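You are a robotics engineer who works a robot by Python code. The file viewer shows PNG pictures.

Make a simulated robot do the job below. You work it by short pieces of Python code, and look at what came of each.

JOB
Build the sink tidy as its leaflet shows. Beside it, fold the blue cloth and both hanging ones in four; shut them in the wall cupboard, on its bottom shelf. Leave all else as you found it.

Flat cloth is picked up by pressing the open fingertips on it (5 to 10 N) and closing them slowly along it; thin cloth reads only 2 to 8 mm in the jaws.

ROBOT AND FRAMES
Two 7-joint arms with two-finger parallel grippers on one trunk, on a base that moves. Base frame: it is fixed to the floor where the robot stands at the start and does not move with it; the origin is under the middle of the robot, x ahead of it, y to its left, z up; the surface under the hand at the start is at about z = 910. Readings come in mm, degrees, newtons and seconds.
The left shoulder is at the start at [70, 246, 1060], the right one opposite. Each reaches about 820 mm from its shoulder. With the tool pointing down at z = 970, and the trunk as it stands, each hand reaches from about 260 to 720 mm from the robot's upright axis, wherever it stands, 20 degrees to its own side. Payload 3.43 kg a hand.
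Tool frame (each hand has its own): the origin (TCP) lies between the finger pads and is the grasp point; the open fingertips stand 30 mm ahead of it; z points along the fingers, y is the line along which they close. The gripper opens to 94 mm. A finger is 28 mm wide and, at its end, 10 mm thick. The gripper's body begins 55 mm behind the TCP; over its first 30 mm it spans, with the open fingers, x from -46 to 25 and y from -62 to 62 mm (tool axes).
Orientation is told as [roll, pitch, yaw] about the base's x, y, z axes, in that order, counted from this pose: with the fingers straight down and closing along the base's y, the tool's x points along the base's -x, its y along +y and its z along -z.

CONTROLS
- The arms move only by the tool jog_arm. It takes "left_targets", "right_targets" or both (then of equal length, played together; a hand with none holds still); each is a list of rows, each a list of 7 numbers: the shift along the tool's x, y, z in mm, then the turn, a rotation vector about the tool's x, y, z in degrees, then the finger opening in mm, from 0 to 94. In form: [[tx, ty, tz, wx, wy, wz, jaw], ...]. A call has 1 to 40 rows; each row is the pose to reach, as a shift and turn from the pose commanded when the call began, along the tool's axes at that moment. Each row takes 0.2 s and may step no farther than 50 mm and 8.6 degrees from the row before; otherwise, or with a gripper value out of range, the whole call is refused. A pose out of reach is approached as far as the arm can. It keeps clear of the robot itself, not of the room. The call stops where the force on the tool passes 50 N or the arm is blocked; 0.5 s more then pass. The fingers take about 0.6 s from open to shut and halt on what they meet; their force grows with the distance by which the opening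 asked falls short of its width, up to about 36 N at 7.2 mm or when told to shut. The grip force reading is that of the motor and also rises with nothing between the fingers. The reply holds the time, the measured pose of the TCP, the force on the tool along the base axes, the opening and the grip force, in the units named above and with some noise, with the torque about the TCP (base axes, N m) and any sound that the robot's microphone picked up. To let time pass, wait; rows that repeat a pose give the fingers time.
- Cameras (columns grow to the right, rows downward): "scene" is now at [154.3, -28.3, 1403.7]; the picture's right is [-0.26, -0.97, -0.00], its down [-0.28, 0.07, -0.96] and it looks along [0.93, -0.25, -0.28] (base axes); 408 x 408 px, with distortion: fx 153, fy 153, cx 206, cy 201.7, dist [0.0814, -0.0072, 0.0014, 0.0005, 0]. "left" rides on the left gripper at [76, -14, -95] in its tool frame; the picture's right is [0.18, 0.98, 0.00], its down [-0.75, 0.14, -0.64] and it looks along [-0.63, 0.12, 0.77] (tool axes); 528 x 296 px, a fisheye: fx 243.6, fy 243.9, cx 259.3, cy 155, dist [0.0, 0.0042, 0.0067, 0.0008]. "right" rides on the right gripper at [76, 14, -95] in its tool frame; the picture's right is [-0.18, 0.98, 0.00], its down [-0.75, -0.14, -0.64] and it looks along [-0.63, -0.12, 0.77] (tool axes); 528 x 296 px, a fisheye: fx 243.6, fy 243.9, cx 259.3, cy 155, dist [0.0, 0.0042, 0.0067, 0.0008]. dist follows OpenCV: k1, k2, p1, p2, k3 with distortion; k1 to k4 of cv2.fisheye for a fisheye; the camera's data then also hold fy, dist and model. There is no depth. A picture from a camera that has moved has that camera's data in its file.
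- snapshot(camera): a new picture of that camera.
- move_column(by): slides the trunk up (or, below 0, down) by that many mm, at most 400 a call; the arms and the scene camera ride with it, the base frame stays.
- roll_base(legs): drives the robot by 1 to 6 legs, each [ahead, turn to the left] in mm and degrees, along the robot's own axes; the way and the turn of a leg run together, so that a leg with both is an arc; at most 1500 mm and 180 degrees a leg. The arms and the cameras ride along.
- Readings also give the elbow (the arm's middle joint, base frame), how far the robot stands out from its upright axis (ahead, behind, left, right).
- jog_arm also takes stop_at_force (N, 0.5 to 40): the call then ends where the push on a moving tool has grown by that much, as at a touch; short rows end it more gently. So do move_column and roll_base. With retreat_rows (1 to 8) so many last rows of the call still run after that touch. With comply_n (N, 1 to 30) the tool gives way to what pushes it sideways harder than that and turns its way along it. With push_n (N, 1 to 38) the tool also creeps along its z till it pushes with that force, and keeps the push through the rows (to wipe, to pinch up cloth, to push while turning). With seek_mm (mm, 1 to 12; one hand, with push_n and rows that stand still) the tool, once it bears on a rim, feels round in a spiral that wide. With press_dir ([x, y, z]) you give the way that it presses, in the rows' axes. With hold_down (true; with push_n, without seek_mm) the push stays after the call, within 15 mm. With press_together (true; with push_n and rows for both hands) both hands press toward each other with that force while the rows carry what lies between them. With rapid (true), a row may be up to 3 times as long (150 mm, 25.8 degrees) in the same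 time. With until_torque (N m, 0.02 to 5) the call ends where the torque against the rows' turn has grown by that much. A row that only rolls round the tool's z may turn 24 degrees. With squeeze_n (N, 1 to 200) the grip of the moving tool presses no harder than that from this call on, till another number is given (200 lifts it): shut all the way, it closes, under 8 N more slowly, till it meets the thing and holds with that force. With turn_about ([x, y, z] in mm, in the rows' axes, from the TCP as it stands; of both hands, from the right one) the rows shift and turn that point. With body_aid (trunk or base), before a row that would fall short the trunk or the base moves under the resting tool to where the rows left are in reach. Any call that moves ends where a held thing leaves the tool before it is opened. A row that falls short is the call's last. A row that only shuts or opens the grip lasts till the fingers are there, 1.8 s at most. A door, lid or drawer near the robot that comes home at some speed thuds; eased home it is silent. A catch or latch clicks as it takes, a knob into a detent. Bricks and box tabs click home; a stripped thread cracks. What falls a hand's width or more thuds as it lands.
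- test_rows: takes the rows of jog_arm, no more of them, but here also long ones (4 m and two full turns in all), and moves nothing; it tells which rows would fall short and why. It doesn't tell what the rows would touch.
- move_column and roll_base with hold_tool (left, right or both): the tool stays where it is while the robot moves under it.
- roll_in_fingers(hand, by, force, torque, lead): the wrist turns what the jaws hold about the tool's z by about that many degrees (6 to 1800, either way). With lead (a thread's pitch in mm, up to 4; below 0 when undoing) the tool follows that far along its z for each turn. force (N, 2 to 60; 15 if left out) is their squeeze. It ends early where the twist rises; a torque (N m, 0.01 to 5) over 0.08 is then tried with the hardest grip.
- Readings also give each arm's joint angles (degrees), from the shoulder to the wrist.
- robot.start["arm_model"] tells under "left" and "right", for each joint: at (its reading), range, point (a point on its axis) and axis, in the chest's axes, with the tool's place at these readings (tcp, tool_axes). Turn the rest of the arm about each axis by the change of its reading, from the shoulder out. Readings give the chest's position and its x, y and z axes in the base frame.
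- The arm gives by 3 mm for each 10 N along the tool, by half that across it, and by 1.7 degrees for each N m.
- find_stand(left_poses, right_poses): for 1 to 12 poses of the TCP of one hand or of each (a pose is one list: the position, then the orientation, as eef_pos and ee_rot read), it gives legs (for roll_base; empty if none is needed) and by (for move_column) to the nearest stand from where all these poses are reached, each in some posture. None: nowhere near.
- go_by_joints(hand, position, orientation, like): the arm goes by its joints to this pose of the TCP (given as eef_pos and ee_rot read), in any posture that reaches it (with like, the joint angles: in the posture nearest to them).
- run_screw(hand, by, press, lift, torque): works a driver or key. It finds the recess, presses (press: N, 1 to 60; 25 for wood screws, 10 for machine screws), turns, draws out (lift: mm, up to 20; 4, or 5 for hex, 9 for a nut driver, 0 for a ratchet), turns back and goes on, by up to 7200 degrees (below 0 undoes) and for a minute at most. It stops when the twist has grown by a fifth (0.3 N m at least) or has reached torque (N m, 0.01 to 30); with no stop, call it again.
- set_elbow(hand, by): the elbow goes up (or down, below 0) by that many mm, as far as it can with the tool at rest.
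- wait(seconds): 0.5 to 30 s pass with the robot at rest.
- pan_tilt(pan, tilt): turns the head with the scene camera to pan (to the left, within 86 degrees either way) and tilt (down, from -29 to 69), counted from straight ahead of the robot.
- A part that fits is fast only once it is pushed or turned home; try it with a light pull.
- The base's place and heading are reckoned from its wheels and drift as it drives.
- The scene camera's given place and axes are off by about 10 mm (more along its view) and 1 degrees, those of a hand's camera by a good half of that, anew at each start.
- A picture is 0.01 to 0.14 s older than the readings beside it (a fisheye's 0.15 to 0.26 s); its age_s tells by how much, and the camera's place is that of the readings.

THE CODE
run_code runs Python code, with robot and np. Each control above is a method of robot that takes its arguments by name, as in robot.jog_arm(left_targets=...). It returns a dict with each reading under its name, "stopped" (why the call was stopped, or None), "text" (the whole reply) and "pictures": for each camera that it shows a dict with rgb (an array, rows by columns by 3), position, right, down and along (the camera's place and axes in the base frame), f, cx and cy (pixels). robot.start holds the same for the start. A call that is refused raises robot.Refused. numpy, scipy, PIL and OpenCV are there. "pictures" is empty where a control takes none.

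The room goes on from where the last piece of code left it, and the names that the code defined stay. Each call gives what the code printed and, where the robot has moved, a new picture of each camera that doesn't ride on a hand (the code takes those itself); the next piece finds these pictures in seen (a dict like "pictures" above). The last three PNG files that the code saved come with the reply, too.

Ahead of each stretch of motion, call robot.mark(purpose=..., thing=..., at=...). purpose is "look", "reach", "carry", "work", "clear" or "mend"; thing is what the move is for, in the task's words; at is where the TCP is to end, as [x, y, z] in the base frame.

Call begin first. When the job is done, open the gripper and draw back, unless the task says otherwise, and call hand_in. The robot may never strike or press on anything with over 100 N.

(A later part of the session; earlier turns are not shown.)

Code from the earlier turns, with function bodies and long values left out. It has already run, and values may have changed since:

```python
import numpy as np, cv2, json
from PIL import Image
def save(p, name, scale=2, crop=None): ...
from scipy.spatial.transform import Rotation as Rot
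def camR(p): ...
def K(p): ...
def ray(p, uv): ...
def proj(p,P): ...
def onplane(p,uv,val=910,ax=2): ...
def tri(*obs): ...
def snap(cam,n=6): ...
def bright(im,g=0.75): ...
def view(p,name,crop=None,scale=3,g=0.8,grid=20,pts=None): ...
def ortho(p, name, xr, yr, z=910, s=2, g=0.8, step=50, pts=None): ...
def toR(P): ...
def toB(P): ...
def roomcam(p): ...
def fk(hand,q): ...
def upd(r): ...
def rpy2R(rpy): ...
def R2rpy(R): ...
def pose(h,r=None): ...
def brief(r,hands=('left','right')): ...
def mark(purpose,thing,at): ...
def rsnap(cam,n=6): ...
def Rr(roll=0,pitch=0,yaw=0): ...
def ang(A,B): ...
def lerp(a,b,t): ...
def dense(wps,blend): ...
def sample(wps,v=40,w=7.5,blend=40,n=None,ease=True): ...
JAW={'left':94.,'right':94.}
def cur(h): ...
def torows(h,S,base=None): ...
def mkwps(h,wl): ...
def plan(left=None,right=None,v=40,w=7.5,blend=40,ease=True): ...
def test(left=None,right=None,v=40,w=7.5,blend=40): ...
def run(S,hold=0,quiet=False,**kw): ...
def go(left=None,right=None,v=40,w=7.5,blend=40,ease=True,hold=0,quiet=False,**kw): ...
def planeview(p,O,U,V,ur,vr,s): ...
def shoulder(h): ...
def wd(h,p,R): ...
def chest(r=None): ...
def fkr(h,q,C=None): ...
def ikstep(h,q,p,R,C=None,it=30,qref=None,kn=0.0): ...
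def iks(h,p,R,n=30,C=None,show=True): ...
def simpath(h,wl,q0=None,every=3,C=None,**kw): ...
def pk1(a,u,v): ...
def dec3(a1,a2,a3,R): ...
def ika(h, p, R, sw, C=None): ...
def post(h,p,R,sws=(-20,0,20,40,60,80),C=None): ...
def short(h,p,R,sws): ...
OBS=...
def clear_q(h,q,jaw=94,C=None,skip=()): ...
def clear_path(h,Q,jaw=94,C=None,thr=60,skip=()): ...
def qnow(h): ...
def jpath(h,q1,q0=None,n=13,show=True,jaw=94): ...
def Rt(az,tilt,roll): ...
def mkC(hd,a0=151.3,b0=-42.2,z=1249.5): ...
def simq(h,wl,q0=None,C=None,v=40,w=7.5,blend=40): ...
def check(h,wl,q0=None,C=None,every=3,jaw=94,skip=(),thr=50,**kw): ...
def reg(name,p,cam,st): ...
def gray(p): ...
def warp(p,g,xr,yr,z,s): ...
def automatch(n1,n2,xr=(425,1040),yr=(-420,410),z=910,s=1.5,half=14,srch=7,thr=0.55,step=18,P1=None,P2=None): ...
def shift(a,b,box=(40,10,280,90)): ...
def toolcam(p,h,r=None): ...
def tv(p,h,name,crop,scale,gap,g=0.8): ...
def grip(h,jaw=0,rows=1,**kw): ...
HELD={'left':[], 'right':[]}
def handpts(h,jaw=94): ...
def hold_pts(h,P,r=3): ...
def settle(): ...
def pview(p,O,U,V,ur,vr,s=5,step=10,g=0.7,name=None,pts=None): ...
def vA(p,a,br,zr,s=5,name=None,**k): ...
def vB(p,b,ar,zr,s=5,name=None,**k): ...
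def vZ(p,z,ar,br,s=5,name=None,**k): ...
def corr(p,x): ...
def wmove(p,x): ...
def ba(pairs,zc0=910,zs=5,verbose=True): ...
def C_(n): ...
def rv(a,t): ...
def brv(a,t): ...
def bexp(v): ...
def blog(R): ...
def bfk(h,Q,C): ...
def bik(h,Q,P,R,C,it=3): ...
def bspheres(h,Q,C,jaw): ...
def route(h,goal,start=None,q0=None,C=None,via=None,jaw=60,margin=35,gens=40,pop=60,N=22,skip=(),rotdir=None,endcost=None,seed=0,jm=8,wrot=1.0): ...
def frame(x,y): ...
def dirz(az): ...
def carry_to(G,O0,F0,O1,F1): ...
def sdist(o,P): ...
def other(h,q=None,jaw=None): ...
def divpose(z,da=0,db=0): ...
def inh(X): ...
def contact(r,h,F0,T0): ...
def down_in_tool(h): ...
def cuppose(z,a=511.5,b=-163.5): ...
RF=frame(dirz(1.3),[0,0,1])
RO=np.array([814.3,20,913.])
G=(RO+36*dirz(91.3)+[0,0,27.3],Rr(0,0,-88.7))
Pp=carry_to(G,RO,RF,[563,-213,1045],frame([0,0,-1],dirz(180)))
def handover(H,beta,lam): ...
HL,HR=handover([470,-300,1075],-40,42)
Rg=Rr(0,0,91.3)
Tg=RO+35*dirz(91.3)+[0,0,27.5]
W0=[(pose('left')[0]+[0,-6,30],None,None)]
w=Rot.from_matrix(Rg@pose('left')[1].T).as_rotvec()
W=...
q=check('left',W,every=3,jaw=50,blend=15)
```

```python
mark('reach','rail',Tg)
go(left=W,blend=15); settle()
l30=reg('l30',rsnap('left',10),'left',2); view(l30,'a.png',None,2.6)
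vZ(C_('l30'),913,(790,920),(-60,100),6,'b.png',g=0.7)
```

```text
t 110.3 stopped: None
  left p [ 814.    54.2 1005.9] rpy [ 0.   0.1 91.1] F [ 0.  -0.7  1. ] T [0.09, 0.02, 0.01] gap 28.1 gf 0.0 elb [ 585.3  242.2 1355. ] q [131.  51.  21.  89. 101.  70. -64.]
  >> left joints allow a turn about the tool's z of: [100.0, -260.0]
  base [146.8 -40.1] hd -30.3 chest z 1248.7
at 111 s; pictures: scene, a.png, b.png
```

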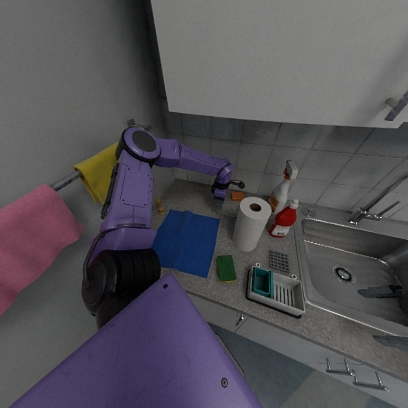

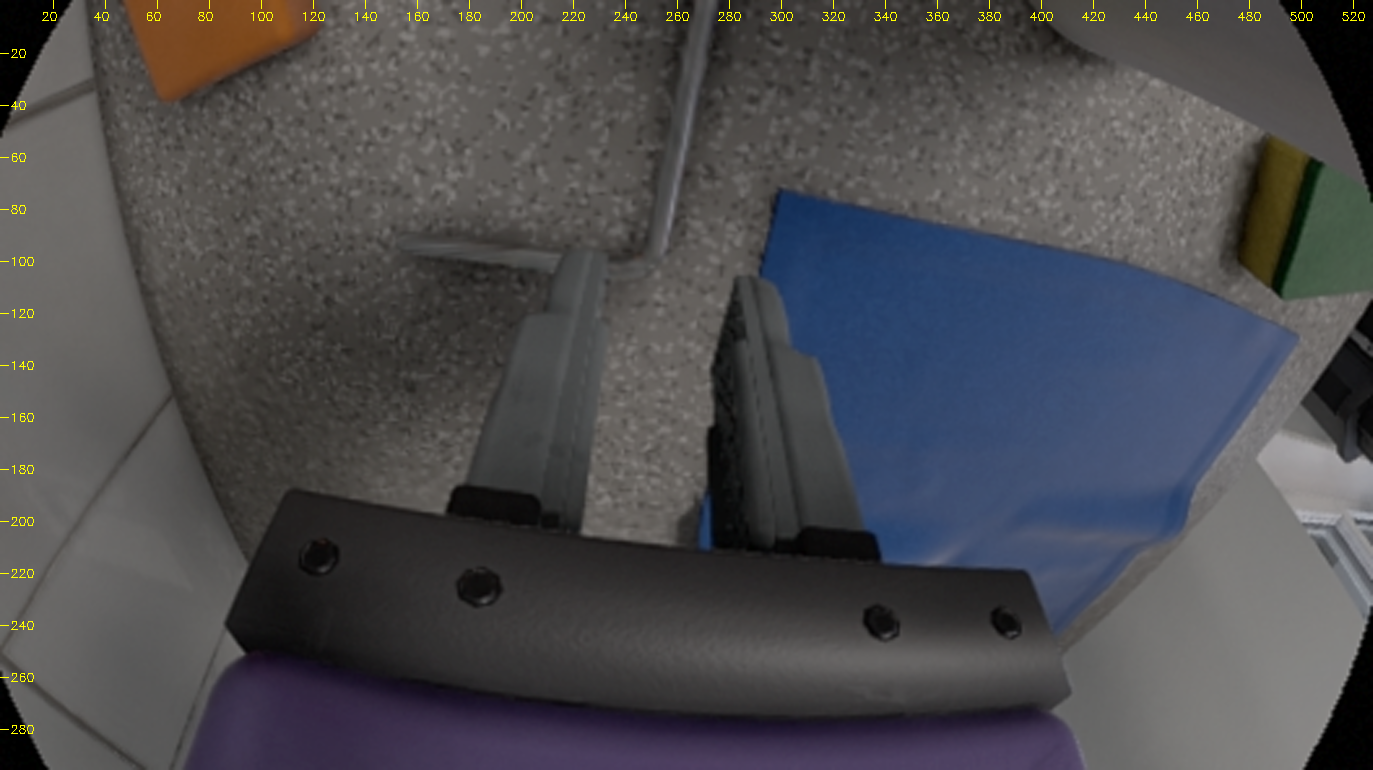

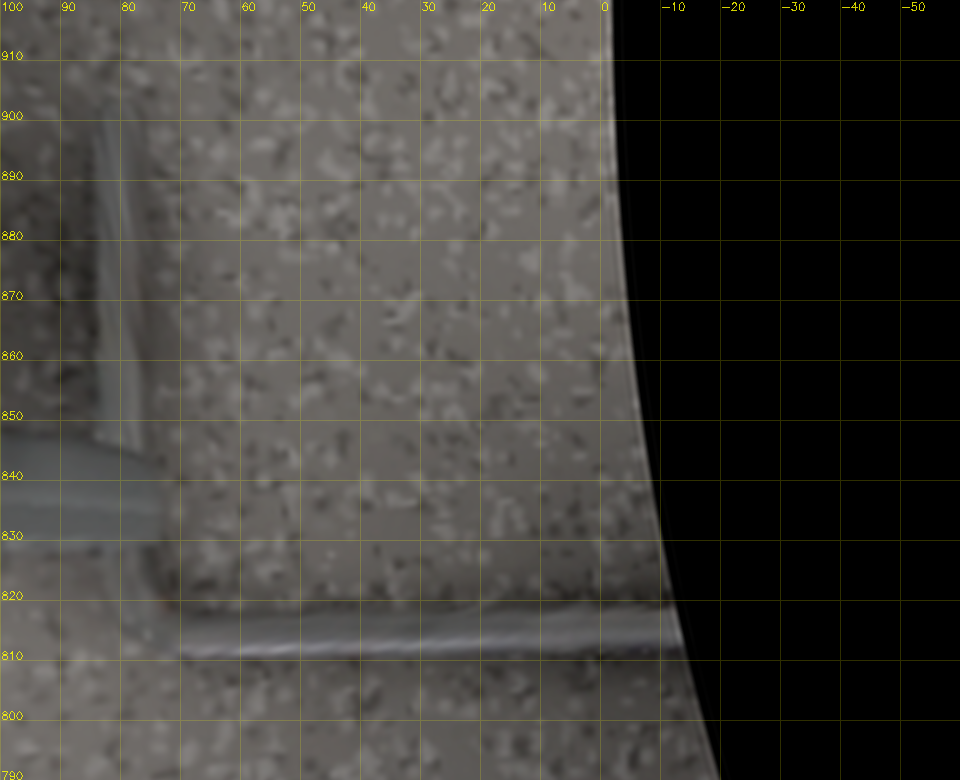

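```python
Rg=Rr(0,0,91.3)
go(left=[([814,52,948],Rg,22)],v=25,quiet=True)
r=go(left=[([814,52,938],Rg)],v=3,ease=False,stop_at_force=3)
r=grip('left',0,2,squeeze_n=200); settle()
GR=pose('left'); l31=reg('l31',rsnap('left',10),'left',2); view(l31,'a.png',None,2.6)
```

```text
t 113.8 stopped: stopped in row 4 (left hand): the force on the tool changed by as much as was asked; the commanded pose now lies on the row's line, as far along as the tool got
  left p [814.3  52.1 940. ] rpy [ 0.  -0.3 91.6] F [0.5 0.7 0.5] T [-0.08, 0.11, 0.01] gap 23.0 gf 0.0 elb [ 602.4  225.8 1323. ] q [120.  49.  24.  85. 102.  61. -60.]
  >> left joints allow a turn about the tool's z of: [110.0, -250.0]
  >> stopped in row 4 (left hand): the force on the tool changed by as much as was asked; the commanded pose now lies on the row's line, as far along as the tool got
  base [146.8 -40.1] hd -30.3 chest z 1248.7
t 114.6 stopped: None
  left p [814.5  52.  940.1] rpy [ 0.  -0.3 91.6] F [0.7 0.5 0.8] T [-0.08, 0.07, 0.01] gap 6.4 gf 36.6 elb [ 602.4  225.8 1324. ] q [120.  49.  24.  85. 102.  61. -60.]
  >> left joints allow a turn about the tool's z of: [110.0, -250.0]
  base [146.8 -40.1] hd -30.3 chest z 1248.7
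at 115 s; pictures: scene, a.png
```

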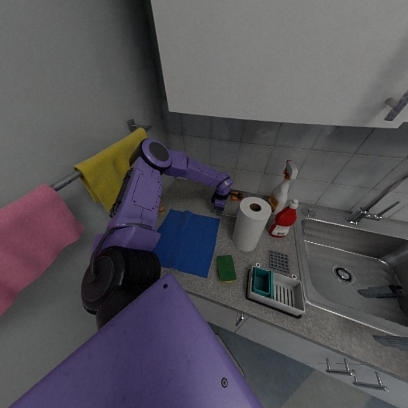

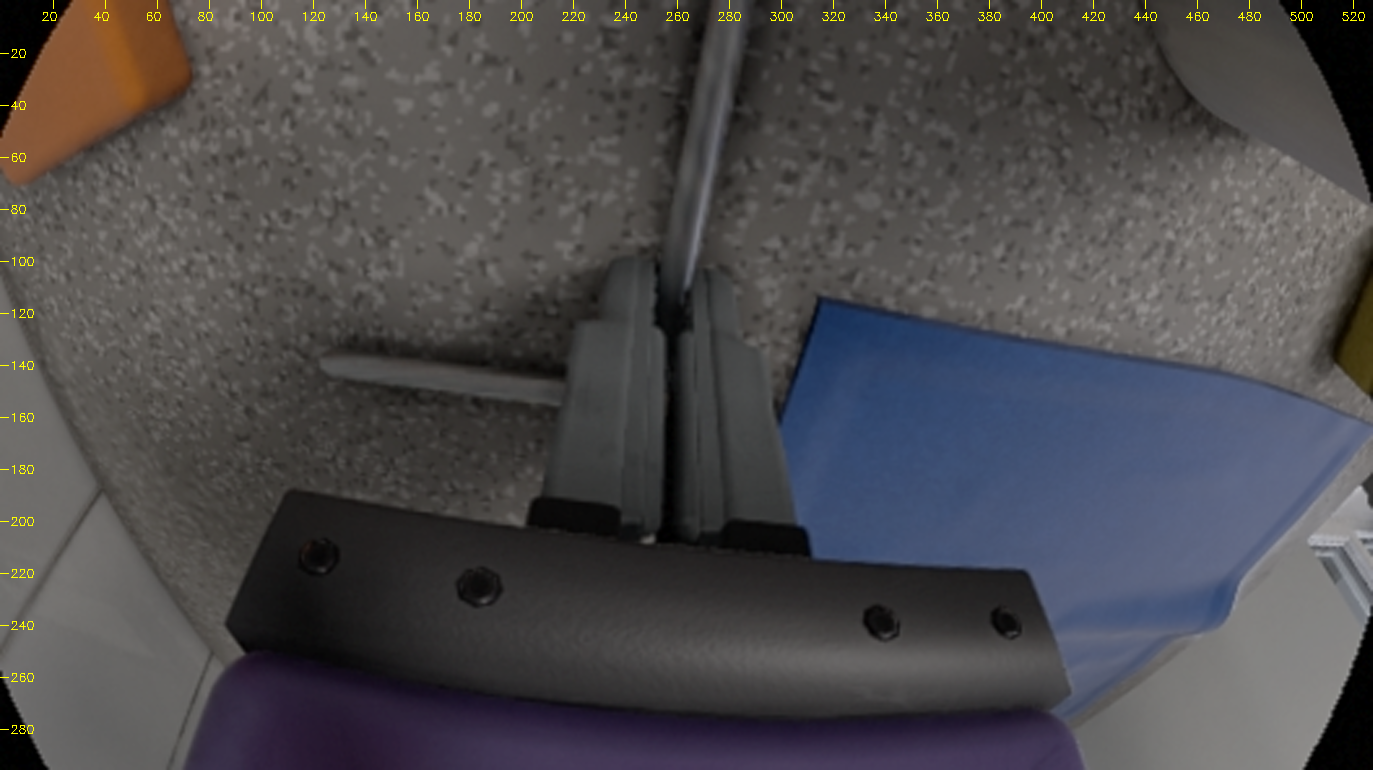

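```python
RO=np.array([814.5,52,913.5])+32*dirz(-88.4); RF=frame(dirz(1.6),[0,0,1])
hold_pts('left',[RO+RF@np.array([x,0,w]) for x in (0,45,88) for w in (-60,60)]+[RO],4)
def handover(H,beta,lam):
    f=dirz(beta); l=dirz(beta+90); up=np.array([0,0,1.]); s,c=np.sin(np.radians(lam)),np.cos(np.radians(lam))
    zl=-s*l-c*up; zr=c*l-s*up
    RL=np.stack([f,np.cross(zl,f),zl],1); RR=np.stack([f,np.cross(zr,f),zr],1)
    return (np.array(H)-26.5*zl,RL),(np.array(H)+46*f-12*zr,RR)
HL,HR=handover([465,-280,1085],-40,35)
HRpre=(HR[0]-62*HR[1][:,2],HR[1],44)
WR=[([485,-440,1090],None,None),HRpre]; WR=[HRpre]
OBS.pop('otherarm',None)
qr=check('right',WR,every=3,jaw=60)
check('right',[HR],q0=qr,jaw=44)
other('right',qr,44)
W0=[(GR[0]+[0,3,25],GR[1])]
q=check('left',W0,skip=('counter',),jaw=7)
W=W0+route('left',HL,q0=q,via=[560,0,1100],jaw=7,gens=70,jm=14,wrot=2,margin=35)
q=check('left',W,every=3,jaw=7,blend=15)
r=test(left=W,right=WR,blend=15)
```

```text
2 [ 496. -422. 1060.] [93, 57, 83, 104, 91, 80, 68] elb [ 131. -575. 1254.] 
  5 [ 481. -394. 1089.] [90, 66, 88, 116, 95, 66, 58] elb [  86. -578. 1247.] 
  8 [ 466. -365. 1118.] [85, 73, 93, 125, 104, 54, 41] elb [  50. -576. 1241.] 
  10 [ 461. -356. 1127.] [84, 75, 94, 127, 108, 50, 34] elb [  40. -575. 1240.] 
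  clear: {}
  2 [ 490. -322. 1096.] [82, 66, 91, 125, 101, 43, 43] elb [  84. -578. 1229.] 
  3 [ 494. -317. 1092.] [82, 65, 90, 125, 100, 42, 44] elb [  90. -578. 1227.] 
  clear: {}
  0 [815.  55. 965.] [124, 50, 23, 87, 101, 65, -61] elb [ 596.  234. 1336.] 
  clear: {'yellow': (40, 'upper', 0), 'osponge': (16, 'held', 0)}
route cost 12.2
  2 [ 778.   73. 1025.] [136, 49, 17, 91, 102, 82, -61] elb [ 579.  243. 1370.] 
  5 [ 700.   80. 1107.] [152, 46, 10, 100, 104, 104, -57] elb [ 545.  251. 1416.] 
  8 [ 604.   43. 1152.] [160, 43, 13, 113, 111, 112, -43] elb [ 521.  254. 1440.] 
  11 [ 523.  -36. 1157.] [155, 40, 27, 121, 127, 101, -20] elb [ 531.  229. 1444.] 
  14 [ 482. -138. 1133.] [144, 31, 41, 119, 141, 76, -1] elb [ 550.  165. 1444.] 
  17 [ 475. -242. 1108.] [136, 23, 46, 115, 149, 46, 16] elb [ 559.  113. 1433.] 
  19 [ 475. -268. 1107.] [135, 21, 47, 116, 151, 36, 21] elb [ 560.  105. 1432.] 
  clear: {'cupboard': (34, 'fore', 6), 'counter': (22, 'finger', 0), 'yellow': (35, 'upper', 2), 'roll': (32, 'held', 7), 'tidy': (37, 'held', 17), 'osponge': (16, 'held', 0), 'otherarm': (36, 'finger', 19)}
20 rows: every row is in reach
at 115 s; pictures: scene
```

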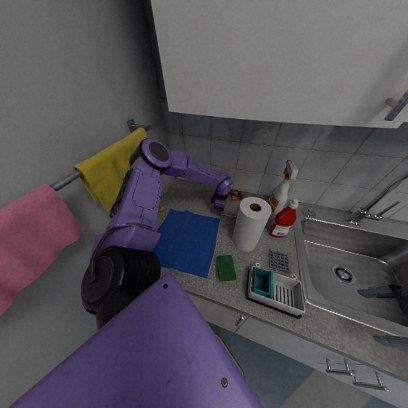

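```python
mark('carry','rail',HL[0])
go(left=W,right=WR,blend=15); settle()
l32=reg('l32',rsnap('left',10),'left',2); r32=reg('r32',rsnap('right',10),'right',2)
G=pose('left'); Rm=G[1]@GR[1].T
def inr(X): return G[0]+Rm@(np.array(X)-GR[0])
rp=[inr(RO+RF@np.array([x,0,w])) for x in (0,45,90) for w in (-60,60)]+[inr(RO)]
view(C_('l32'),'a.png',None,2.6,pts=rp); view(C_('r32'),'b.png',None,2.6,pts=rp)
P,R=pose('right'); print('in right tool',np.array([R.T@(x-P) for x in rp]))
```

```text
t 119.7 stopped: None
  left p [ 472.6 -267.4 1106.2] rpy [ 35.   -0.1 139.9] F [-0.1 -0.2 -0.2] T [0.03, 0.01, 0.01] gap 6.4 gf 35.9 elb [ 575.7  115.7 1411. ] q [130.  25.  52. 116. 139.  39.  30.]
  right p [ 461.2 -356.5 1127.5] rpy [-54.9  -0.2 140. ] F [-2.6  2.8  0. ] T [-0.15, -0.21, -0.36] gap 45.2 gf 0.0 elb [  40.4 -574.5 1241. ] q [ 85.  75.  93. 127. 109.  50.  34.]
  >> left joints allow a turn about the tool's z of: [210.0, -160.0]
  >> right joints allow a turn about the tool's z of: [140.0, -200.0]
  base [146.8 -40.1] hd -30.3 chest z 1248.3
in right tool [[-76.3   0.9  74.6]
 [ 43.7   0.2  74.3]
 [-76.2   0.8 119.6]
 [ 43.8   0.1 119.3]
 [-76.1   0.7 164.6]
 [ 43.9   0.  164.3]
 [-16.3   0.5  74.4]]
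at 120 s; pictures: scene, a.png, b.png
```

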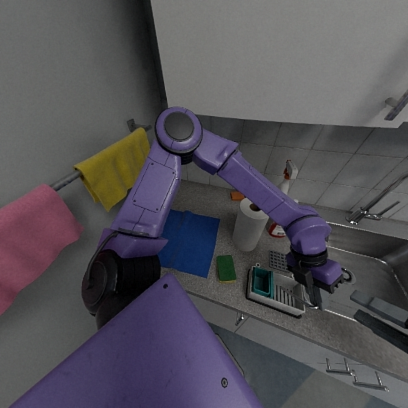

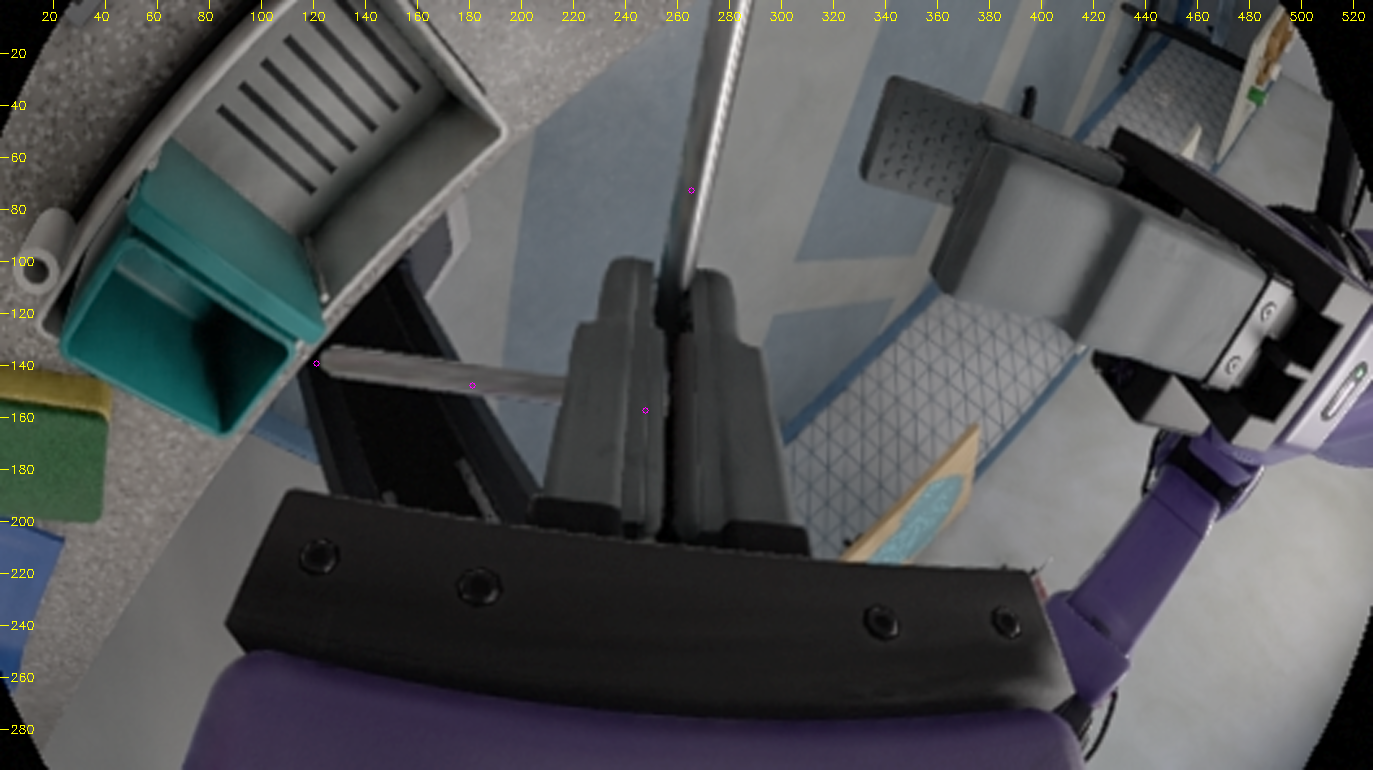

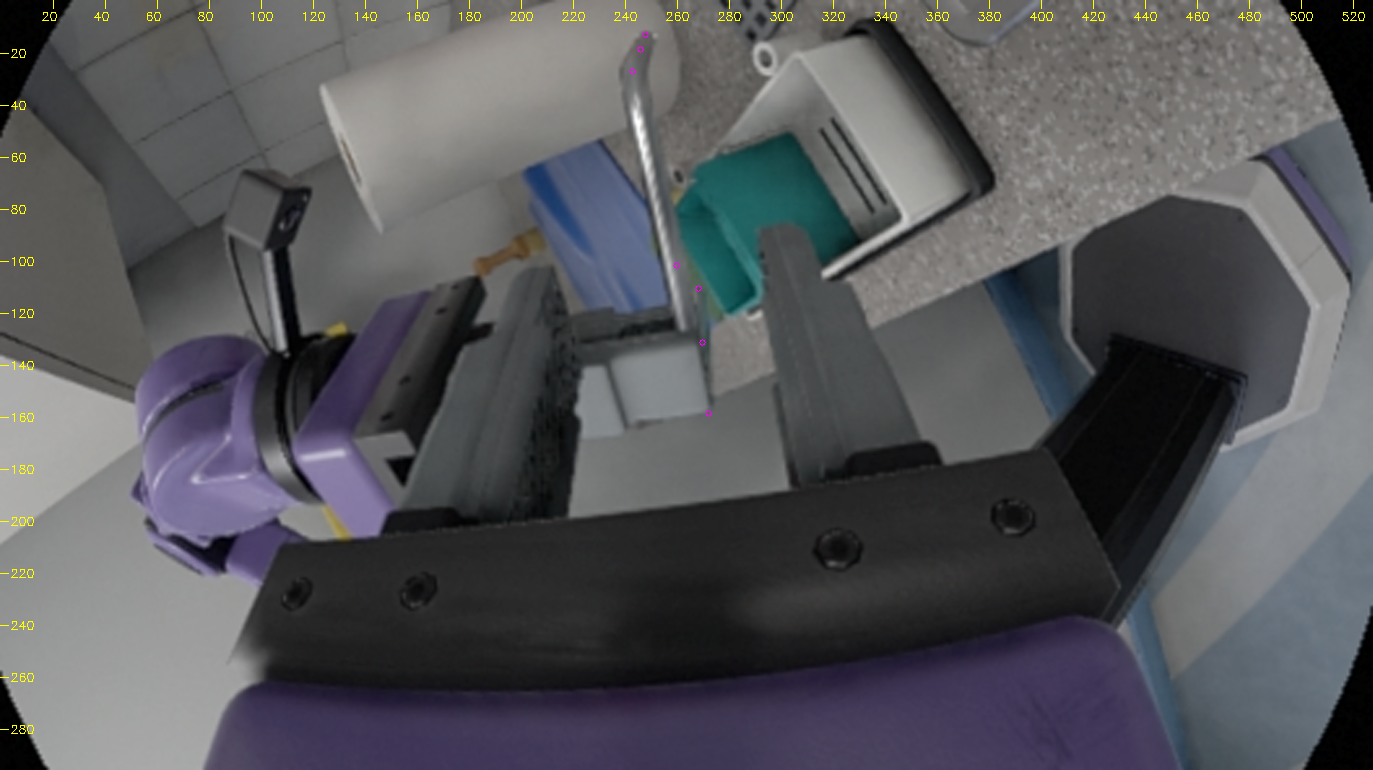

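```python
P,R=pose('right')
mark('reach','rail',P+R@np.array([-1,0.5,62]))
go(right=[(P+R@np.array([-1,0.4,62]),R,24)],v=20)
r=grip('right',0,2,squeeze_n=200)
brief(r)
```

```text
t 122.0 stopped: None
  right p [ 492.7 -316.8 1091.3] rpy [-55.    0.2 140.1] F [-2.8  3.8  0.6] T [-0.29, -0.17, -0.45] gap 23.2 gf 0.1 elb [  89.7 -578.2 1230. ] q [ 83.  65.  89. 125. 101.  41.  44.]
  >> right joints allow a turn about the tool's z of: [130.0, -210.0]
  base [146.8 -40.1] hd -30.3 chest z 1248.3
t 122.8 stopped: None
  right p [ 493.  -316.9 1091.3] rpy [-55.   -0.1 139.9] F [-2.6  4.   1.8] T [-0.16, -0.09, -0.57] gap 6.4 gf 36.5 elb [  89.7 -578.2 1229. ] q [ 83.  65.  89. 125. 101.  41.  44.]
  >> right joints allow a turn about the tool's z of: [130.0, -210.0]
  base [146.8 -40.1] hd -30.3 chest z 1248.3
t 122.8 stopped: None
  left p [ 472.7 -267.2 1105.6] rpy [ 35.   0. 140.] F [-0.1 -0.9 -1.3] T [0.01, -0.04, 0.06] gap 6.4 gf 36.0 elb [ 575.7  115.7 1411. ] q [130.  25.  52. 116. 139.  38.  30.]
  right p [ 493.  -316.9 1091.3] rpy [-55.   -0.1 139.9] F [-2.6  4.   1.8] T [-0.16, -0.09, -0.57] gap 6.4 gf 36.5 elb [  89.7 -578.2 1229. ] q [ 83.  65.  89. 125. 101.  41.  44.]
  >> right joints allow a turn about the tool's z of: [130.0, -210.0]
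  base [146.8 -40.1] hd -30.3 chest z 1248.3
at 123 s; pictures: scene
```

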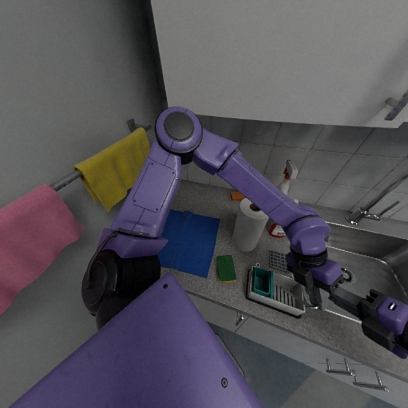

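```python
print(onplane(C_('l15'),[(164,30),(339.7,58.5)],974.5), onplane(C_('r32'),[(260.5,66.5),(294,21.5)],974.5), onplane(C_('l32'),[(14.3,103.5)],974.5))
G=pose('left'); Rm=G[1]@GR[1].T; GH=pose('right')
RO2=inr(RO); RF2=Rm@RF
print('rail in right',GH[1].T@(RO2-GH[0]),np.round(GH[1].T@RF2,3).tolist())
HELD['left']=[]; hold_pts('right',[RO2+RF2@np.array([x,0,w]) for x in (0,45,86) for w in (-60,60)],4)
OBS['tidy']=('box',[461,-297,900],[553,-129,993])
PL,RL=pose('left'); PR,RR=pose('right')
Rv=Rr(0,0,90.1); hov=np.array([563,-213.5-17.3,1080])
WL=[(PL-48*RL[:,2],RL,40),([500,-130,1130],Rr(10,0,170),50),([505,-55,1075],Rt(0,-8,205),60)]
WR=[(PR,RR),([545,-255,1115],Rt(95,18,0)),(hov+[0,0,12],Rv),(hov,Rv)]
OBS.pop('otherarm',None)
JAW['left']=30
ql=check('left',WL,every=3,jaw=50,blend=30)
other('left',ql,60)
qr=check('right',WR[1:],every=3,jaw=7,blend=20)
check('right',[(hov-[0,0,38],Rv)],q0=qr,jaw=7,skip=('counter',))
```

```text
[[ 563.  -154.1  974.5]
 [ 563.5 -271.9  974.5]] [[ 563.6 -148.7  974.5]
 [ 562.2 -268.4  974.5]] [[ 560.8 -153.5  974.5]]
rail in right [-15.4   0.4  12.2] [[-0.0, -0.008, 1.0], [0.0, -1.0, -0.008], [1.0, -0.0, 0.0]]
  2 [ 493. -211. 1140.] [146, 31, 45, 124, 137, 46, 38] elb [ 542.  166. 1452.] 
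  5 [ 499. -147. 1132.] [162, 26, 36, 133, 135, 48, 56] elb [ 484.  178. 1495.] 
  8 [ 502.  -98. 1106.] [166, 22, 28, 137, 137, 49, 70] elb [ 462.  174. 1508.] 
  11 [ 505.  -59. 1078.] [166, 20, 21, 139, 141, 48, 80] elb [ 463.  165. 1509.] 
  12 [ 505.  -55. 1075.] [165, 20, 20, 139, 141, 48, 81] elb [ 464.  164. 1508.] 
  clear: {}
  2 [ 508. -300. 1098.] [93, 55, 85, 122, 89, 53, 71] elb [ 139. -574. 1256.] 
  5 [ 524. -280. 1106.] [101, 41, 82, 113, 87, 70, 87] elb [ 202. -552. 1289.] 
  8 [ 542. -258. 1111.] [106, 26, 80, 99, 91, 85, 95] elb [ 262. -509. 1317.] 
  11 [ 562. -232. 1090.] [111, 11, 73, 91, 84, 92, 107] elb [ 311. -448. 1343.] 
  12 [ 563. -231. 1080.] [110, 10, 72, 91, 83, 91, 109] elb [ 314. -445. 1339.] 
  clear: {'tidy': (2, 'held', 10)}
  0 [ 563. -231. 1042.] [106, 9, 70, 91, 81, 87, 111] elb [ 320. -446. 1320.] 
  clear: {'tidy': (5, 'held', 0)}
at 123 s; pictures: none, as the robot has not moved
```

```python
hov=np.array([563,-212.5-16.4,1081])
WR=[([545,-255,1120],Rt(95,18,0)),(hov+[0,0,16],Rv),(hov,Rv)]
SL=[(PL,RL,30)]*2+plan(left=WL,blend=30)['left']
SR=plan(right=WR,blend=20)['right']; SR=[(PR,RR,0)]*5+SR
n=max(len(SL),len(SR)); SL+= [SL[-1]]*(n-len(SL)); SR+=[SR[-1]]*(n-len(SR))
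mark('carry','rail',hov)
run({'left':SL,'right':SR}); settle()
l33=reg('l33',rsnap('left',12),'left',2); r33=reg('r33',rsnap('right',12),'right',2)
view(C_('l33'),'a.png',None,2.6); view(C_('r33'),'b.png',None,2.6)
```

```text
t 127.2 stopped: None
  left p [ 505.7  -55.3 1074.9] rpy [  -3.5   -7.2 -155. ] F [ 0.1 -0.3  0.7] T [0.05, -0.0, 0.01] gap 59.6 gf 0.0 elb [ 517.9  215.3 1462. ] q [157.  36.  27. 139. 116.  60.  95.]
  right p [ 562.4 -228.8 1081.3] rpy [ 0.   0.  90.3] F [-0.2  0.3  0.1] T [-0.04, -0.04, 0.01] gap 6.4 gf 36.0 elb [ 314.5 -446.  1336. ] q [109.  10.  74.  91.  82.  92. 108.]
  >> left joints allow a turn about the tool's z of: [270.0, -110.0]
  >> right joints allow a turn about the tool's z of: [60.0, -280.0]
  base [146.8 -40.1] hd -30.3 chest z 1248.2
at 128 s; pictures: scene, a.png, b.png
```

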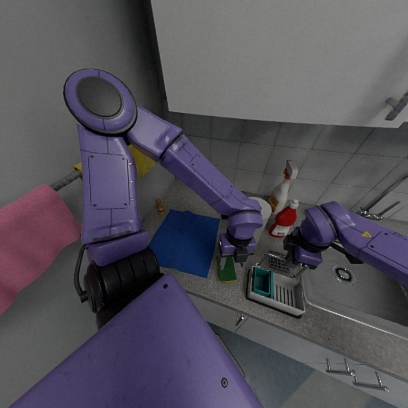

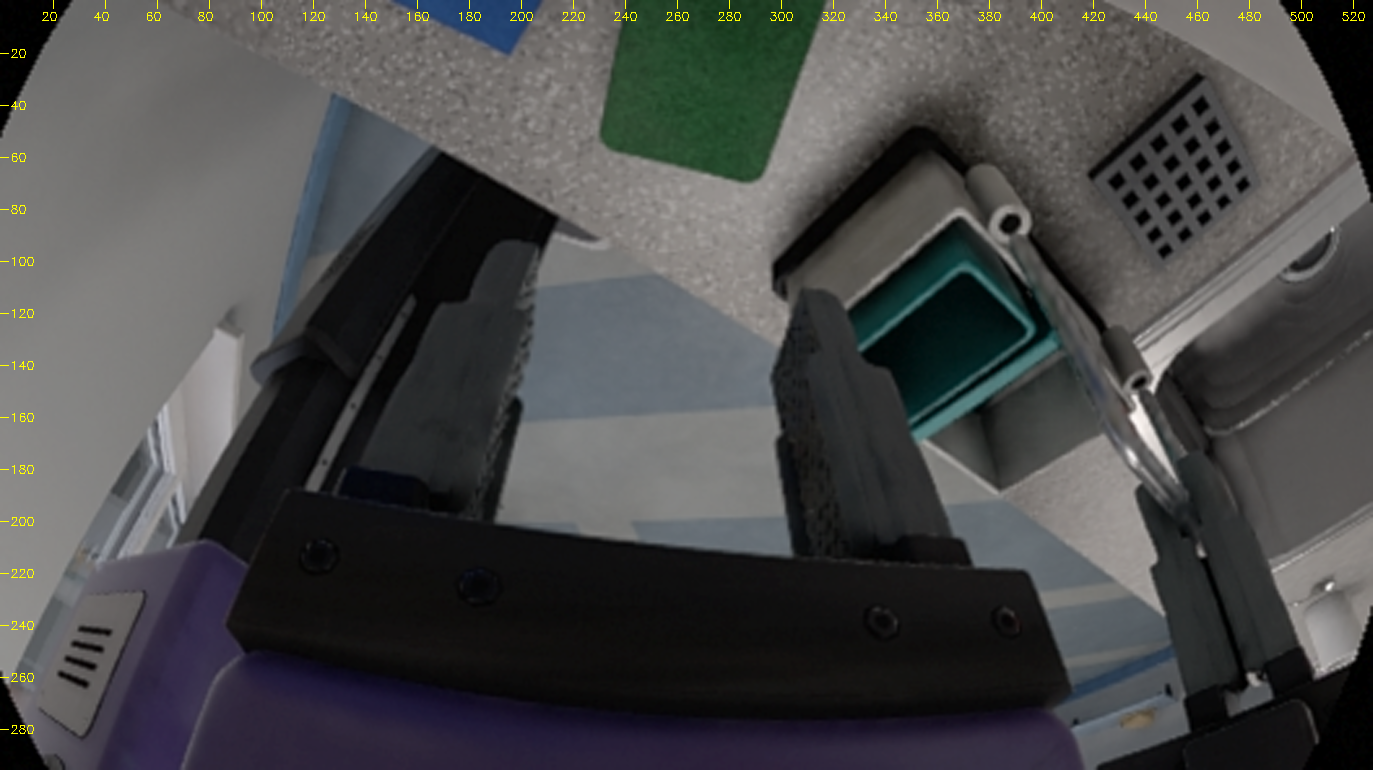

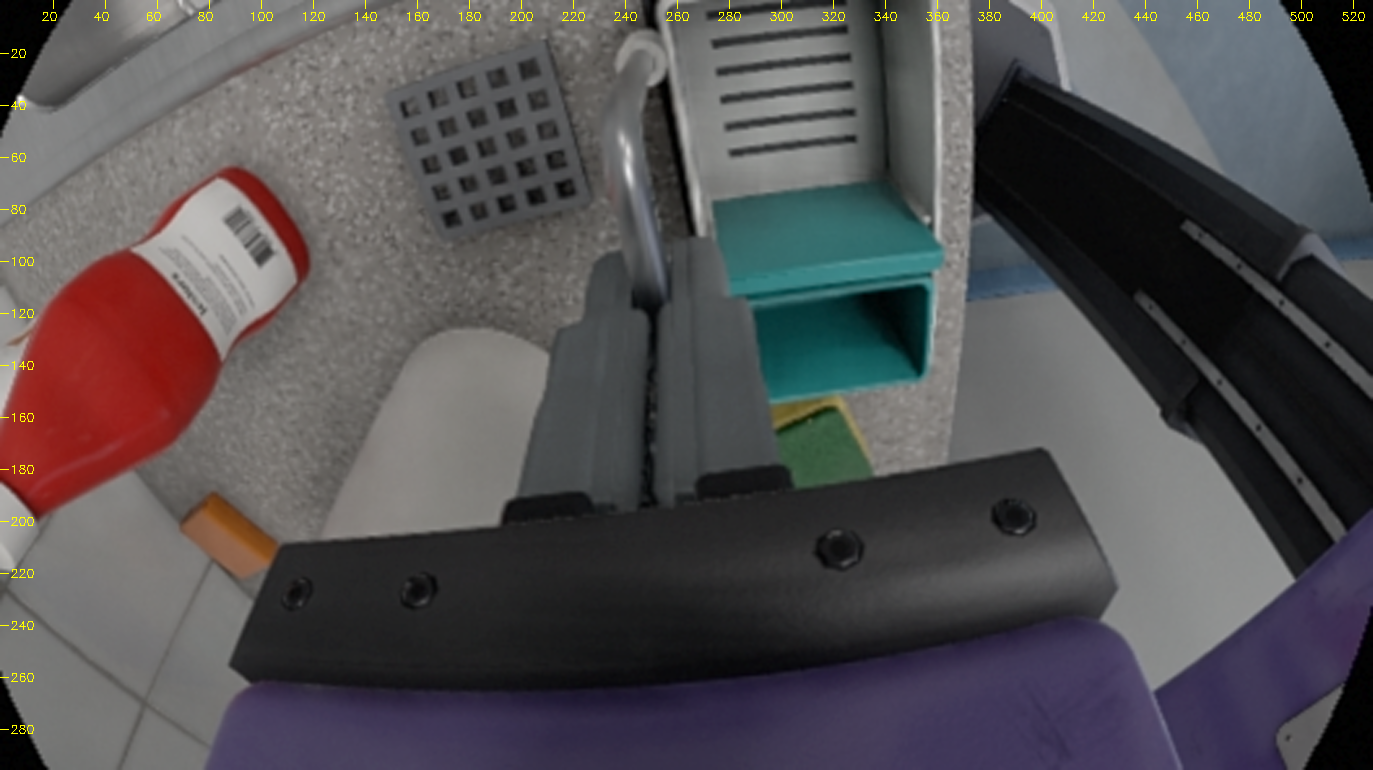

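```python
l33=reg('l33',rsnap('left',24),'left',2); r33=reg('r33',rsnap('right',24),'right',2)
G=pose('right'); Rm=G[1]@GH[1].T
tips=[G[0]+G[1]@np.array([x,0.4,z]) for x in (42.6,-75.4) for z in (100,80)]; print(np.array(tips))
view(C_('r33'),'a.png',(220,0,275,55),18,grid=5,pts=tips,g=1)
a=vB(C_('l33'),-154,(545,580),(960,1015),16,step=5,g=0.8,pts=tips[2:]); b=vB(C_('l33'),-272,(545,580),(960,1015),16,step=5,g=0.8,pts=tips[:2])
Image.fromarray(np.hstack([a,b])).save('b.png')
a=vZ(C_('r33'),974.5,(545,580),(-290,-250),18,step=5,g=1,pts=tips[:2]); b=vZ(C_('l33'),974.5,(545,580),(-180,-140),18,step=5,g=0.8,pts=tips[2:])
Image.fromarray(np.hstack([a,b])).save('c.png')
```

```text
[[ 562.2 -271.2  981.2]
 [ 562.2 -271.2 1001.2]
 [ 561.6 -153.2  981.2]
 [ 561.6 -153.2 1001.2]]
at 128 s; pictures: a.png, b.png, c.png
```

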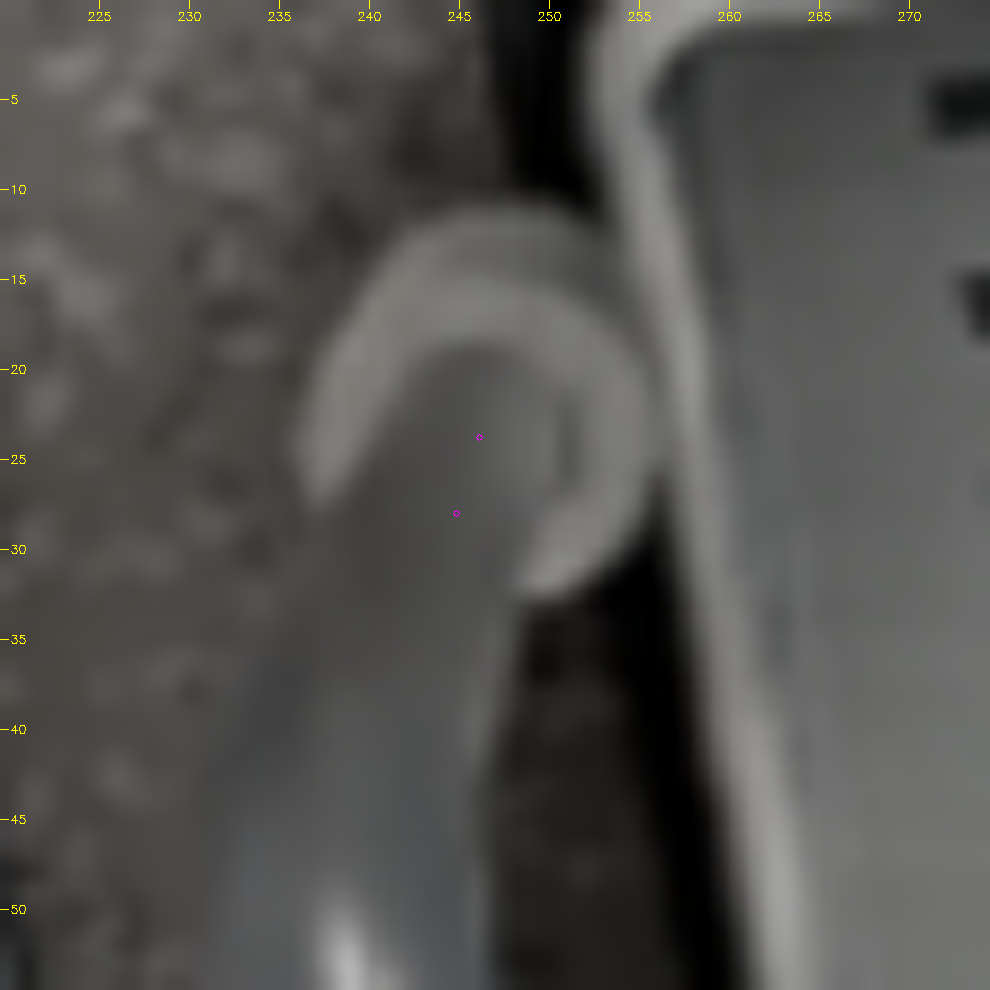

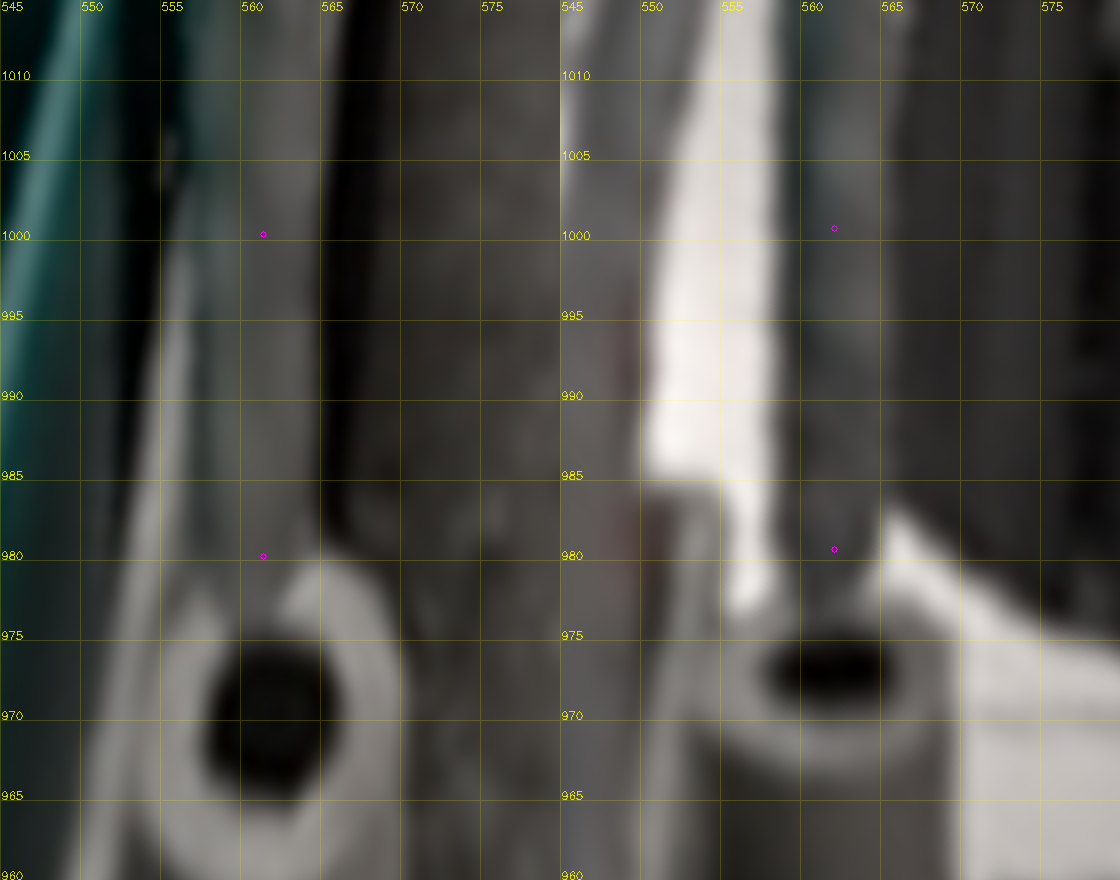

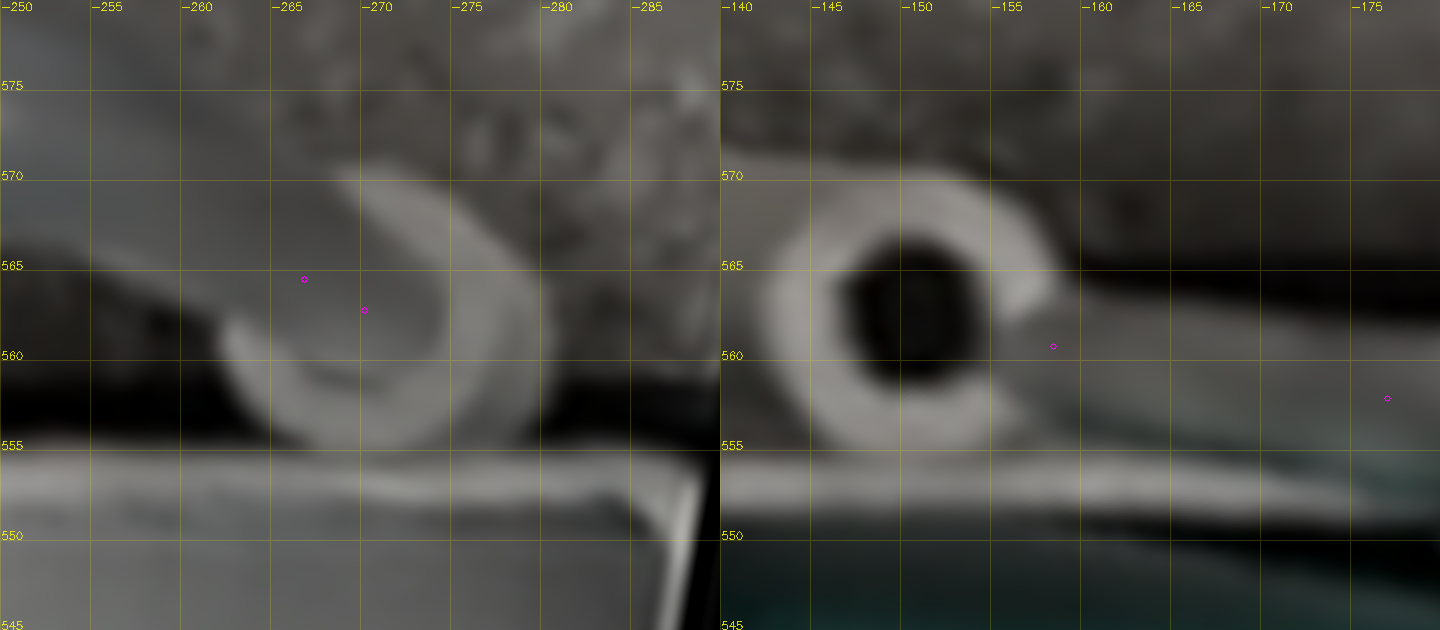

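```python
P,R=pose('right'); R2=rv(np.array([0,0,1.]),np.radians(-0.68))@R
mark('work','rail',P+[0.9,1.3,-40])
r=go(right=[(P+[0.9,1.3,-1],R2),(P+[0.9,1.3,-50],R2)],v=4,blend=1,ease=False,stop_at_force=5)
l34=reg('l34',rsnap('left',12),'left',2)
a=vB(C_('l34'),-151,(545,580),(960,1015),16,step=5,g=0.8); b=vB(C_('l34'),-270,(545,580),(960,1015),16,step=5,g=0.8)
Image.fromarray(np.hstack([a,b])).save('b.png')
```

```text
t 130.3 stopped: stopped in row 11 (right hand): the force on the tool changed by as much as was asked; the commanded pose now lies on the row's line, as far along as the tool got
  right p [ 563.7 -226.5 1049.4] rpy [ 0.1  0.1 89.5] F [0.3 1.  0.9] T [-0.13, 0.04, 0.01] gap 6.4 gf 35.8 elb [ 321.4 -444.8 1319. ] q [106.   9.  72.  91.  80.  89. 111.]
  >> right joints allow a turn about the tool's z of: [60.0, -280.0]
  >> stopped in row 11 (right hand): the force on the tool changed by as much as was asked; the commanded pose now lies on the row's line, as far along as the tool got
  base [146.8 -40.1] hd -30.3 chest z 1248.1
   right off by [ 0.4  0.8 18.2]
at 130 s; pictures: scene, b.png
```

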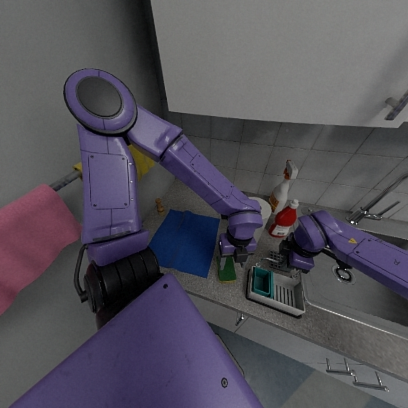

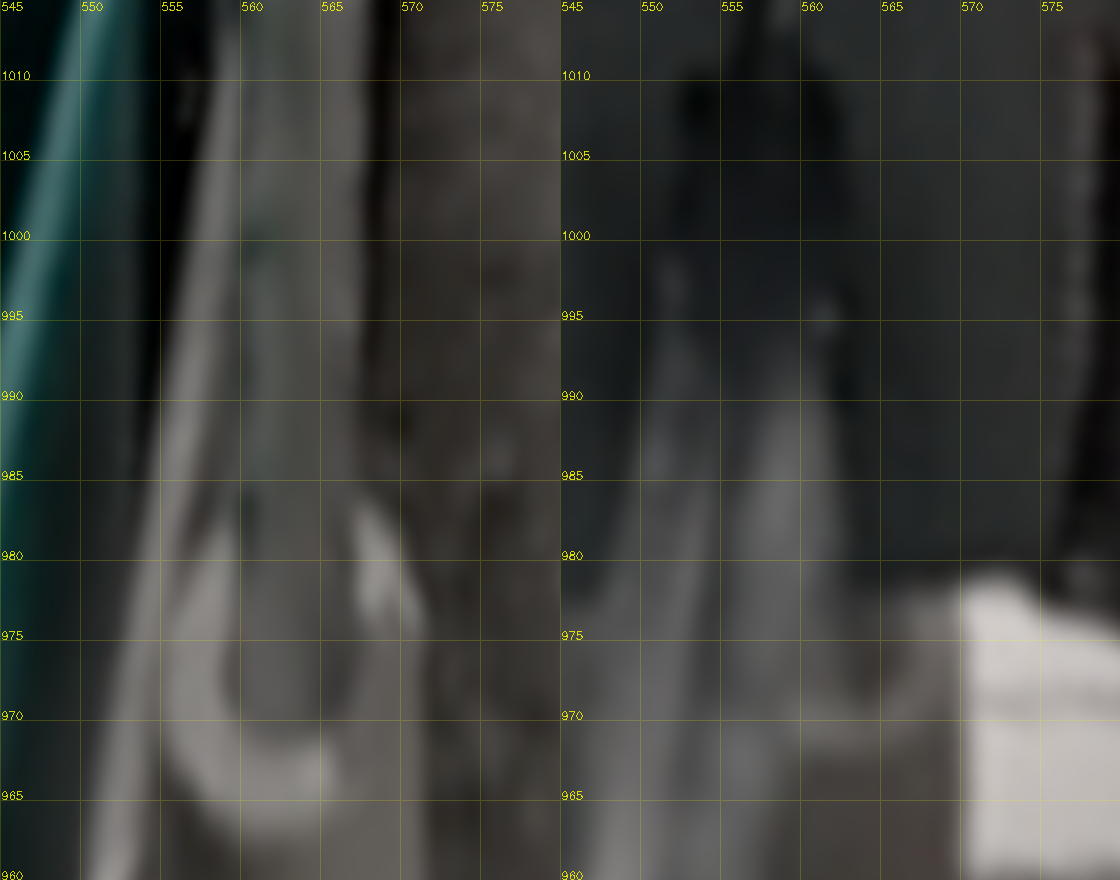

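```python
P,R=pose('right')
r=run({'right':[(P,R,0)]*8},push_n=18)
r34=reg('r34',rsnap('right',8),'right',2); view(r34,'a.png',None,2.6)
```

```text
t 132.2 stopped: None
  right p [ 563.4 -225.5 1047.9] rpy [-0.4  0.1 89.5] F [ 0.7  1.1 17.6] T [-0.11, -0.03, 0.03] gap 6.4 gf 36.1 elb [ 321.4 -444.8 1318. ] q [106.   9.  72.  91.  79.  89. 112.]
  >> right joints allow a turn about the tool's z of: [60.0, -280.0]
  base [146.8 -40.1] hd -30.3 chest z 1248.2
at 132 s; pictures: scene, a.png
```

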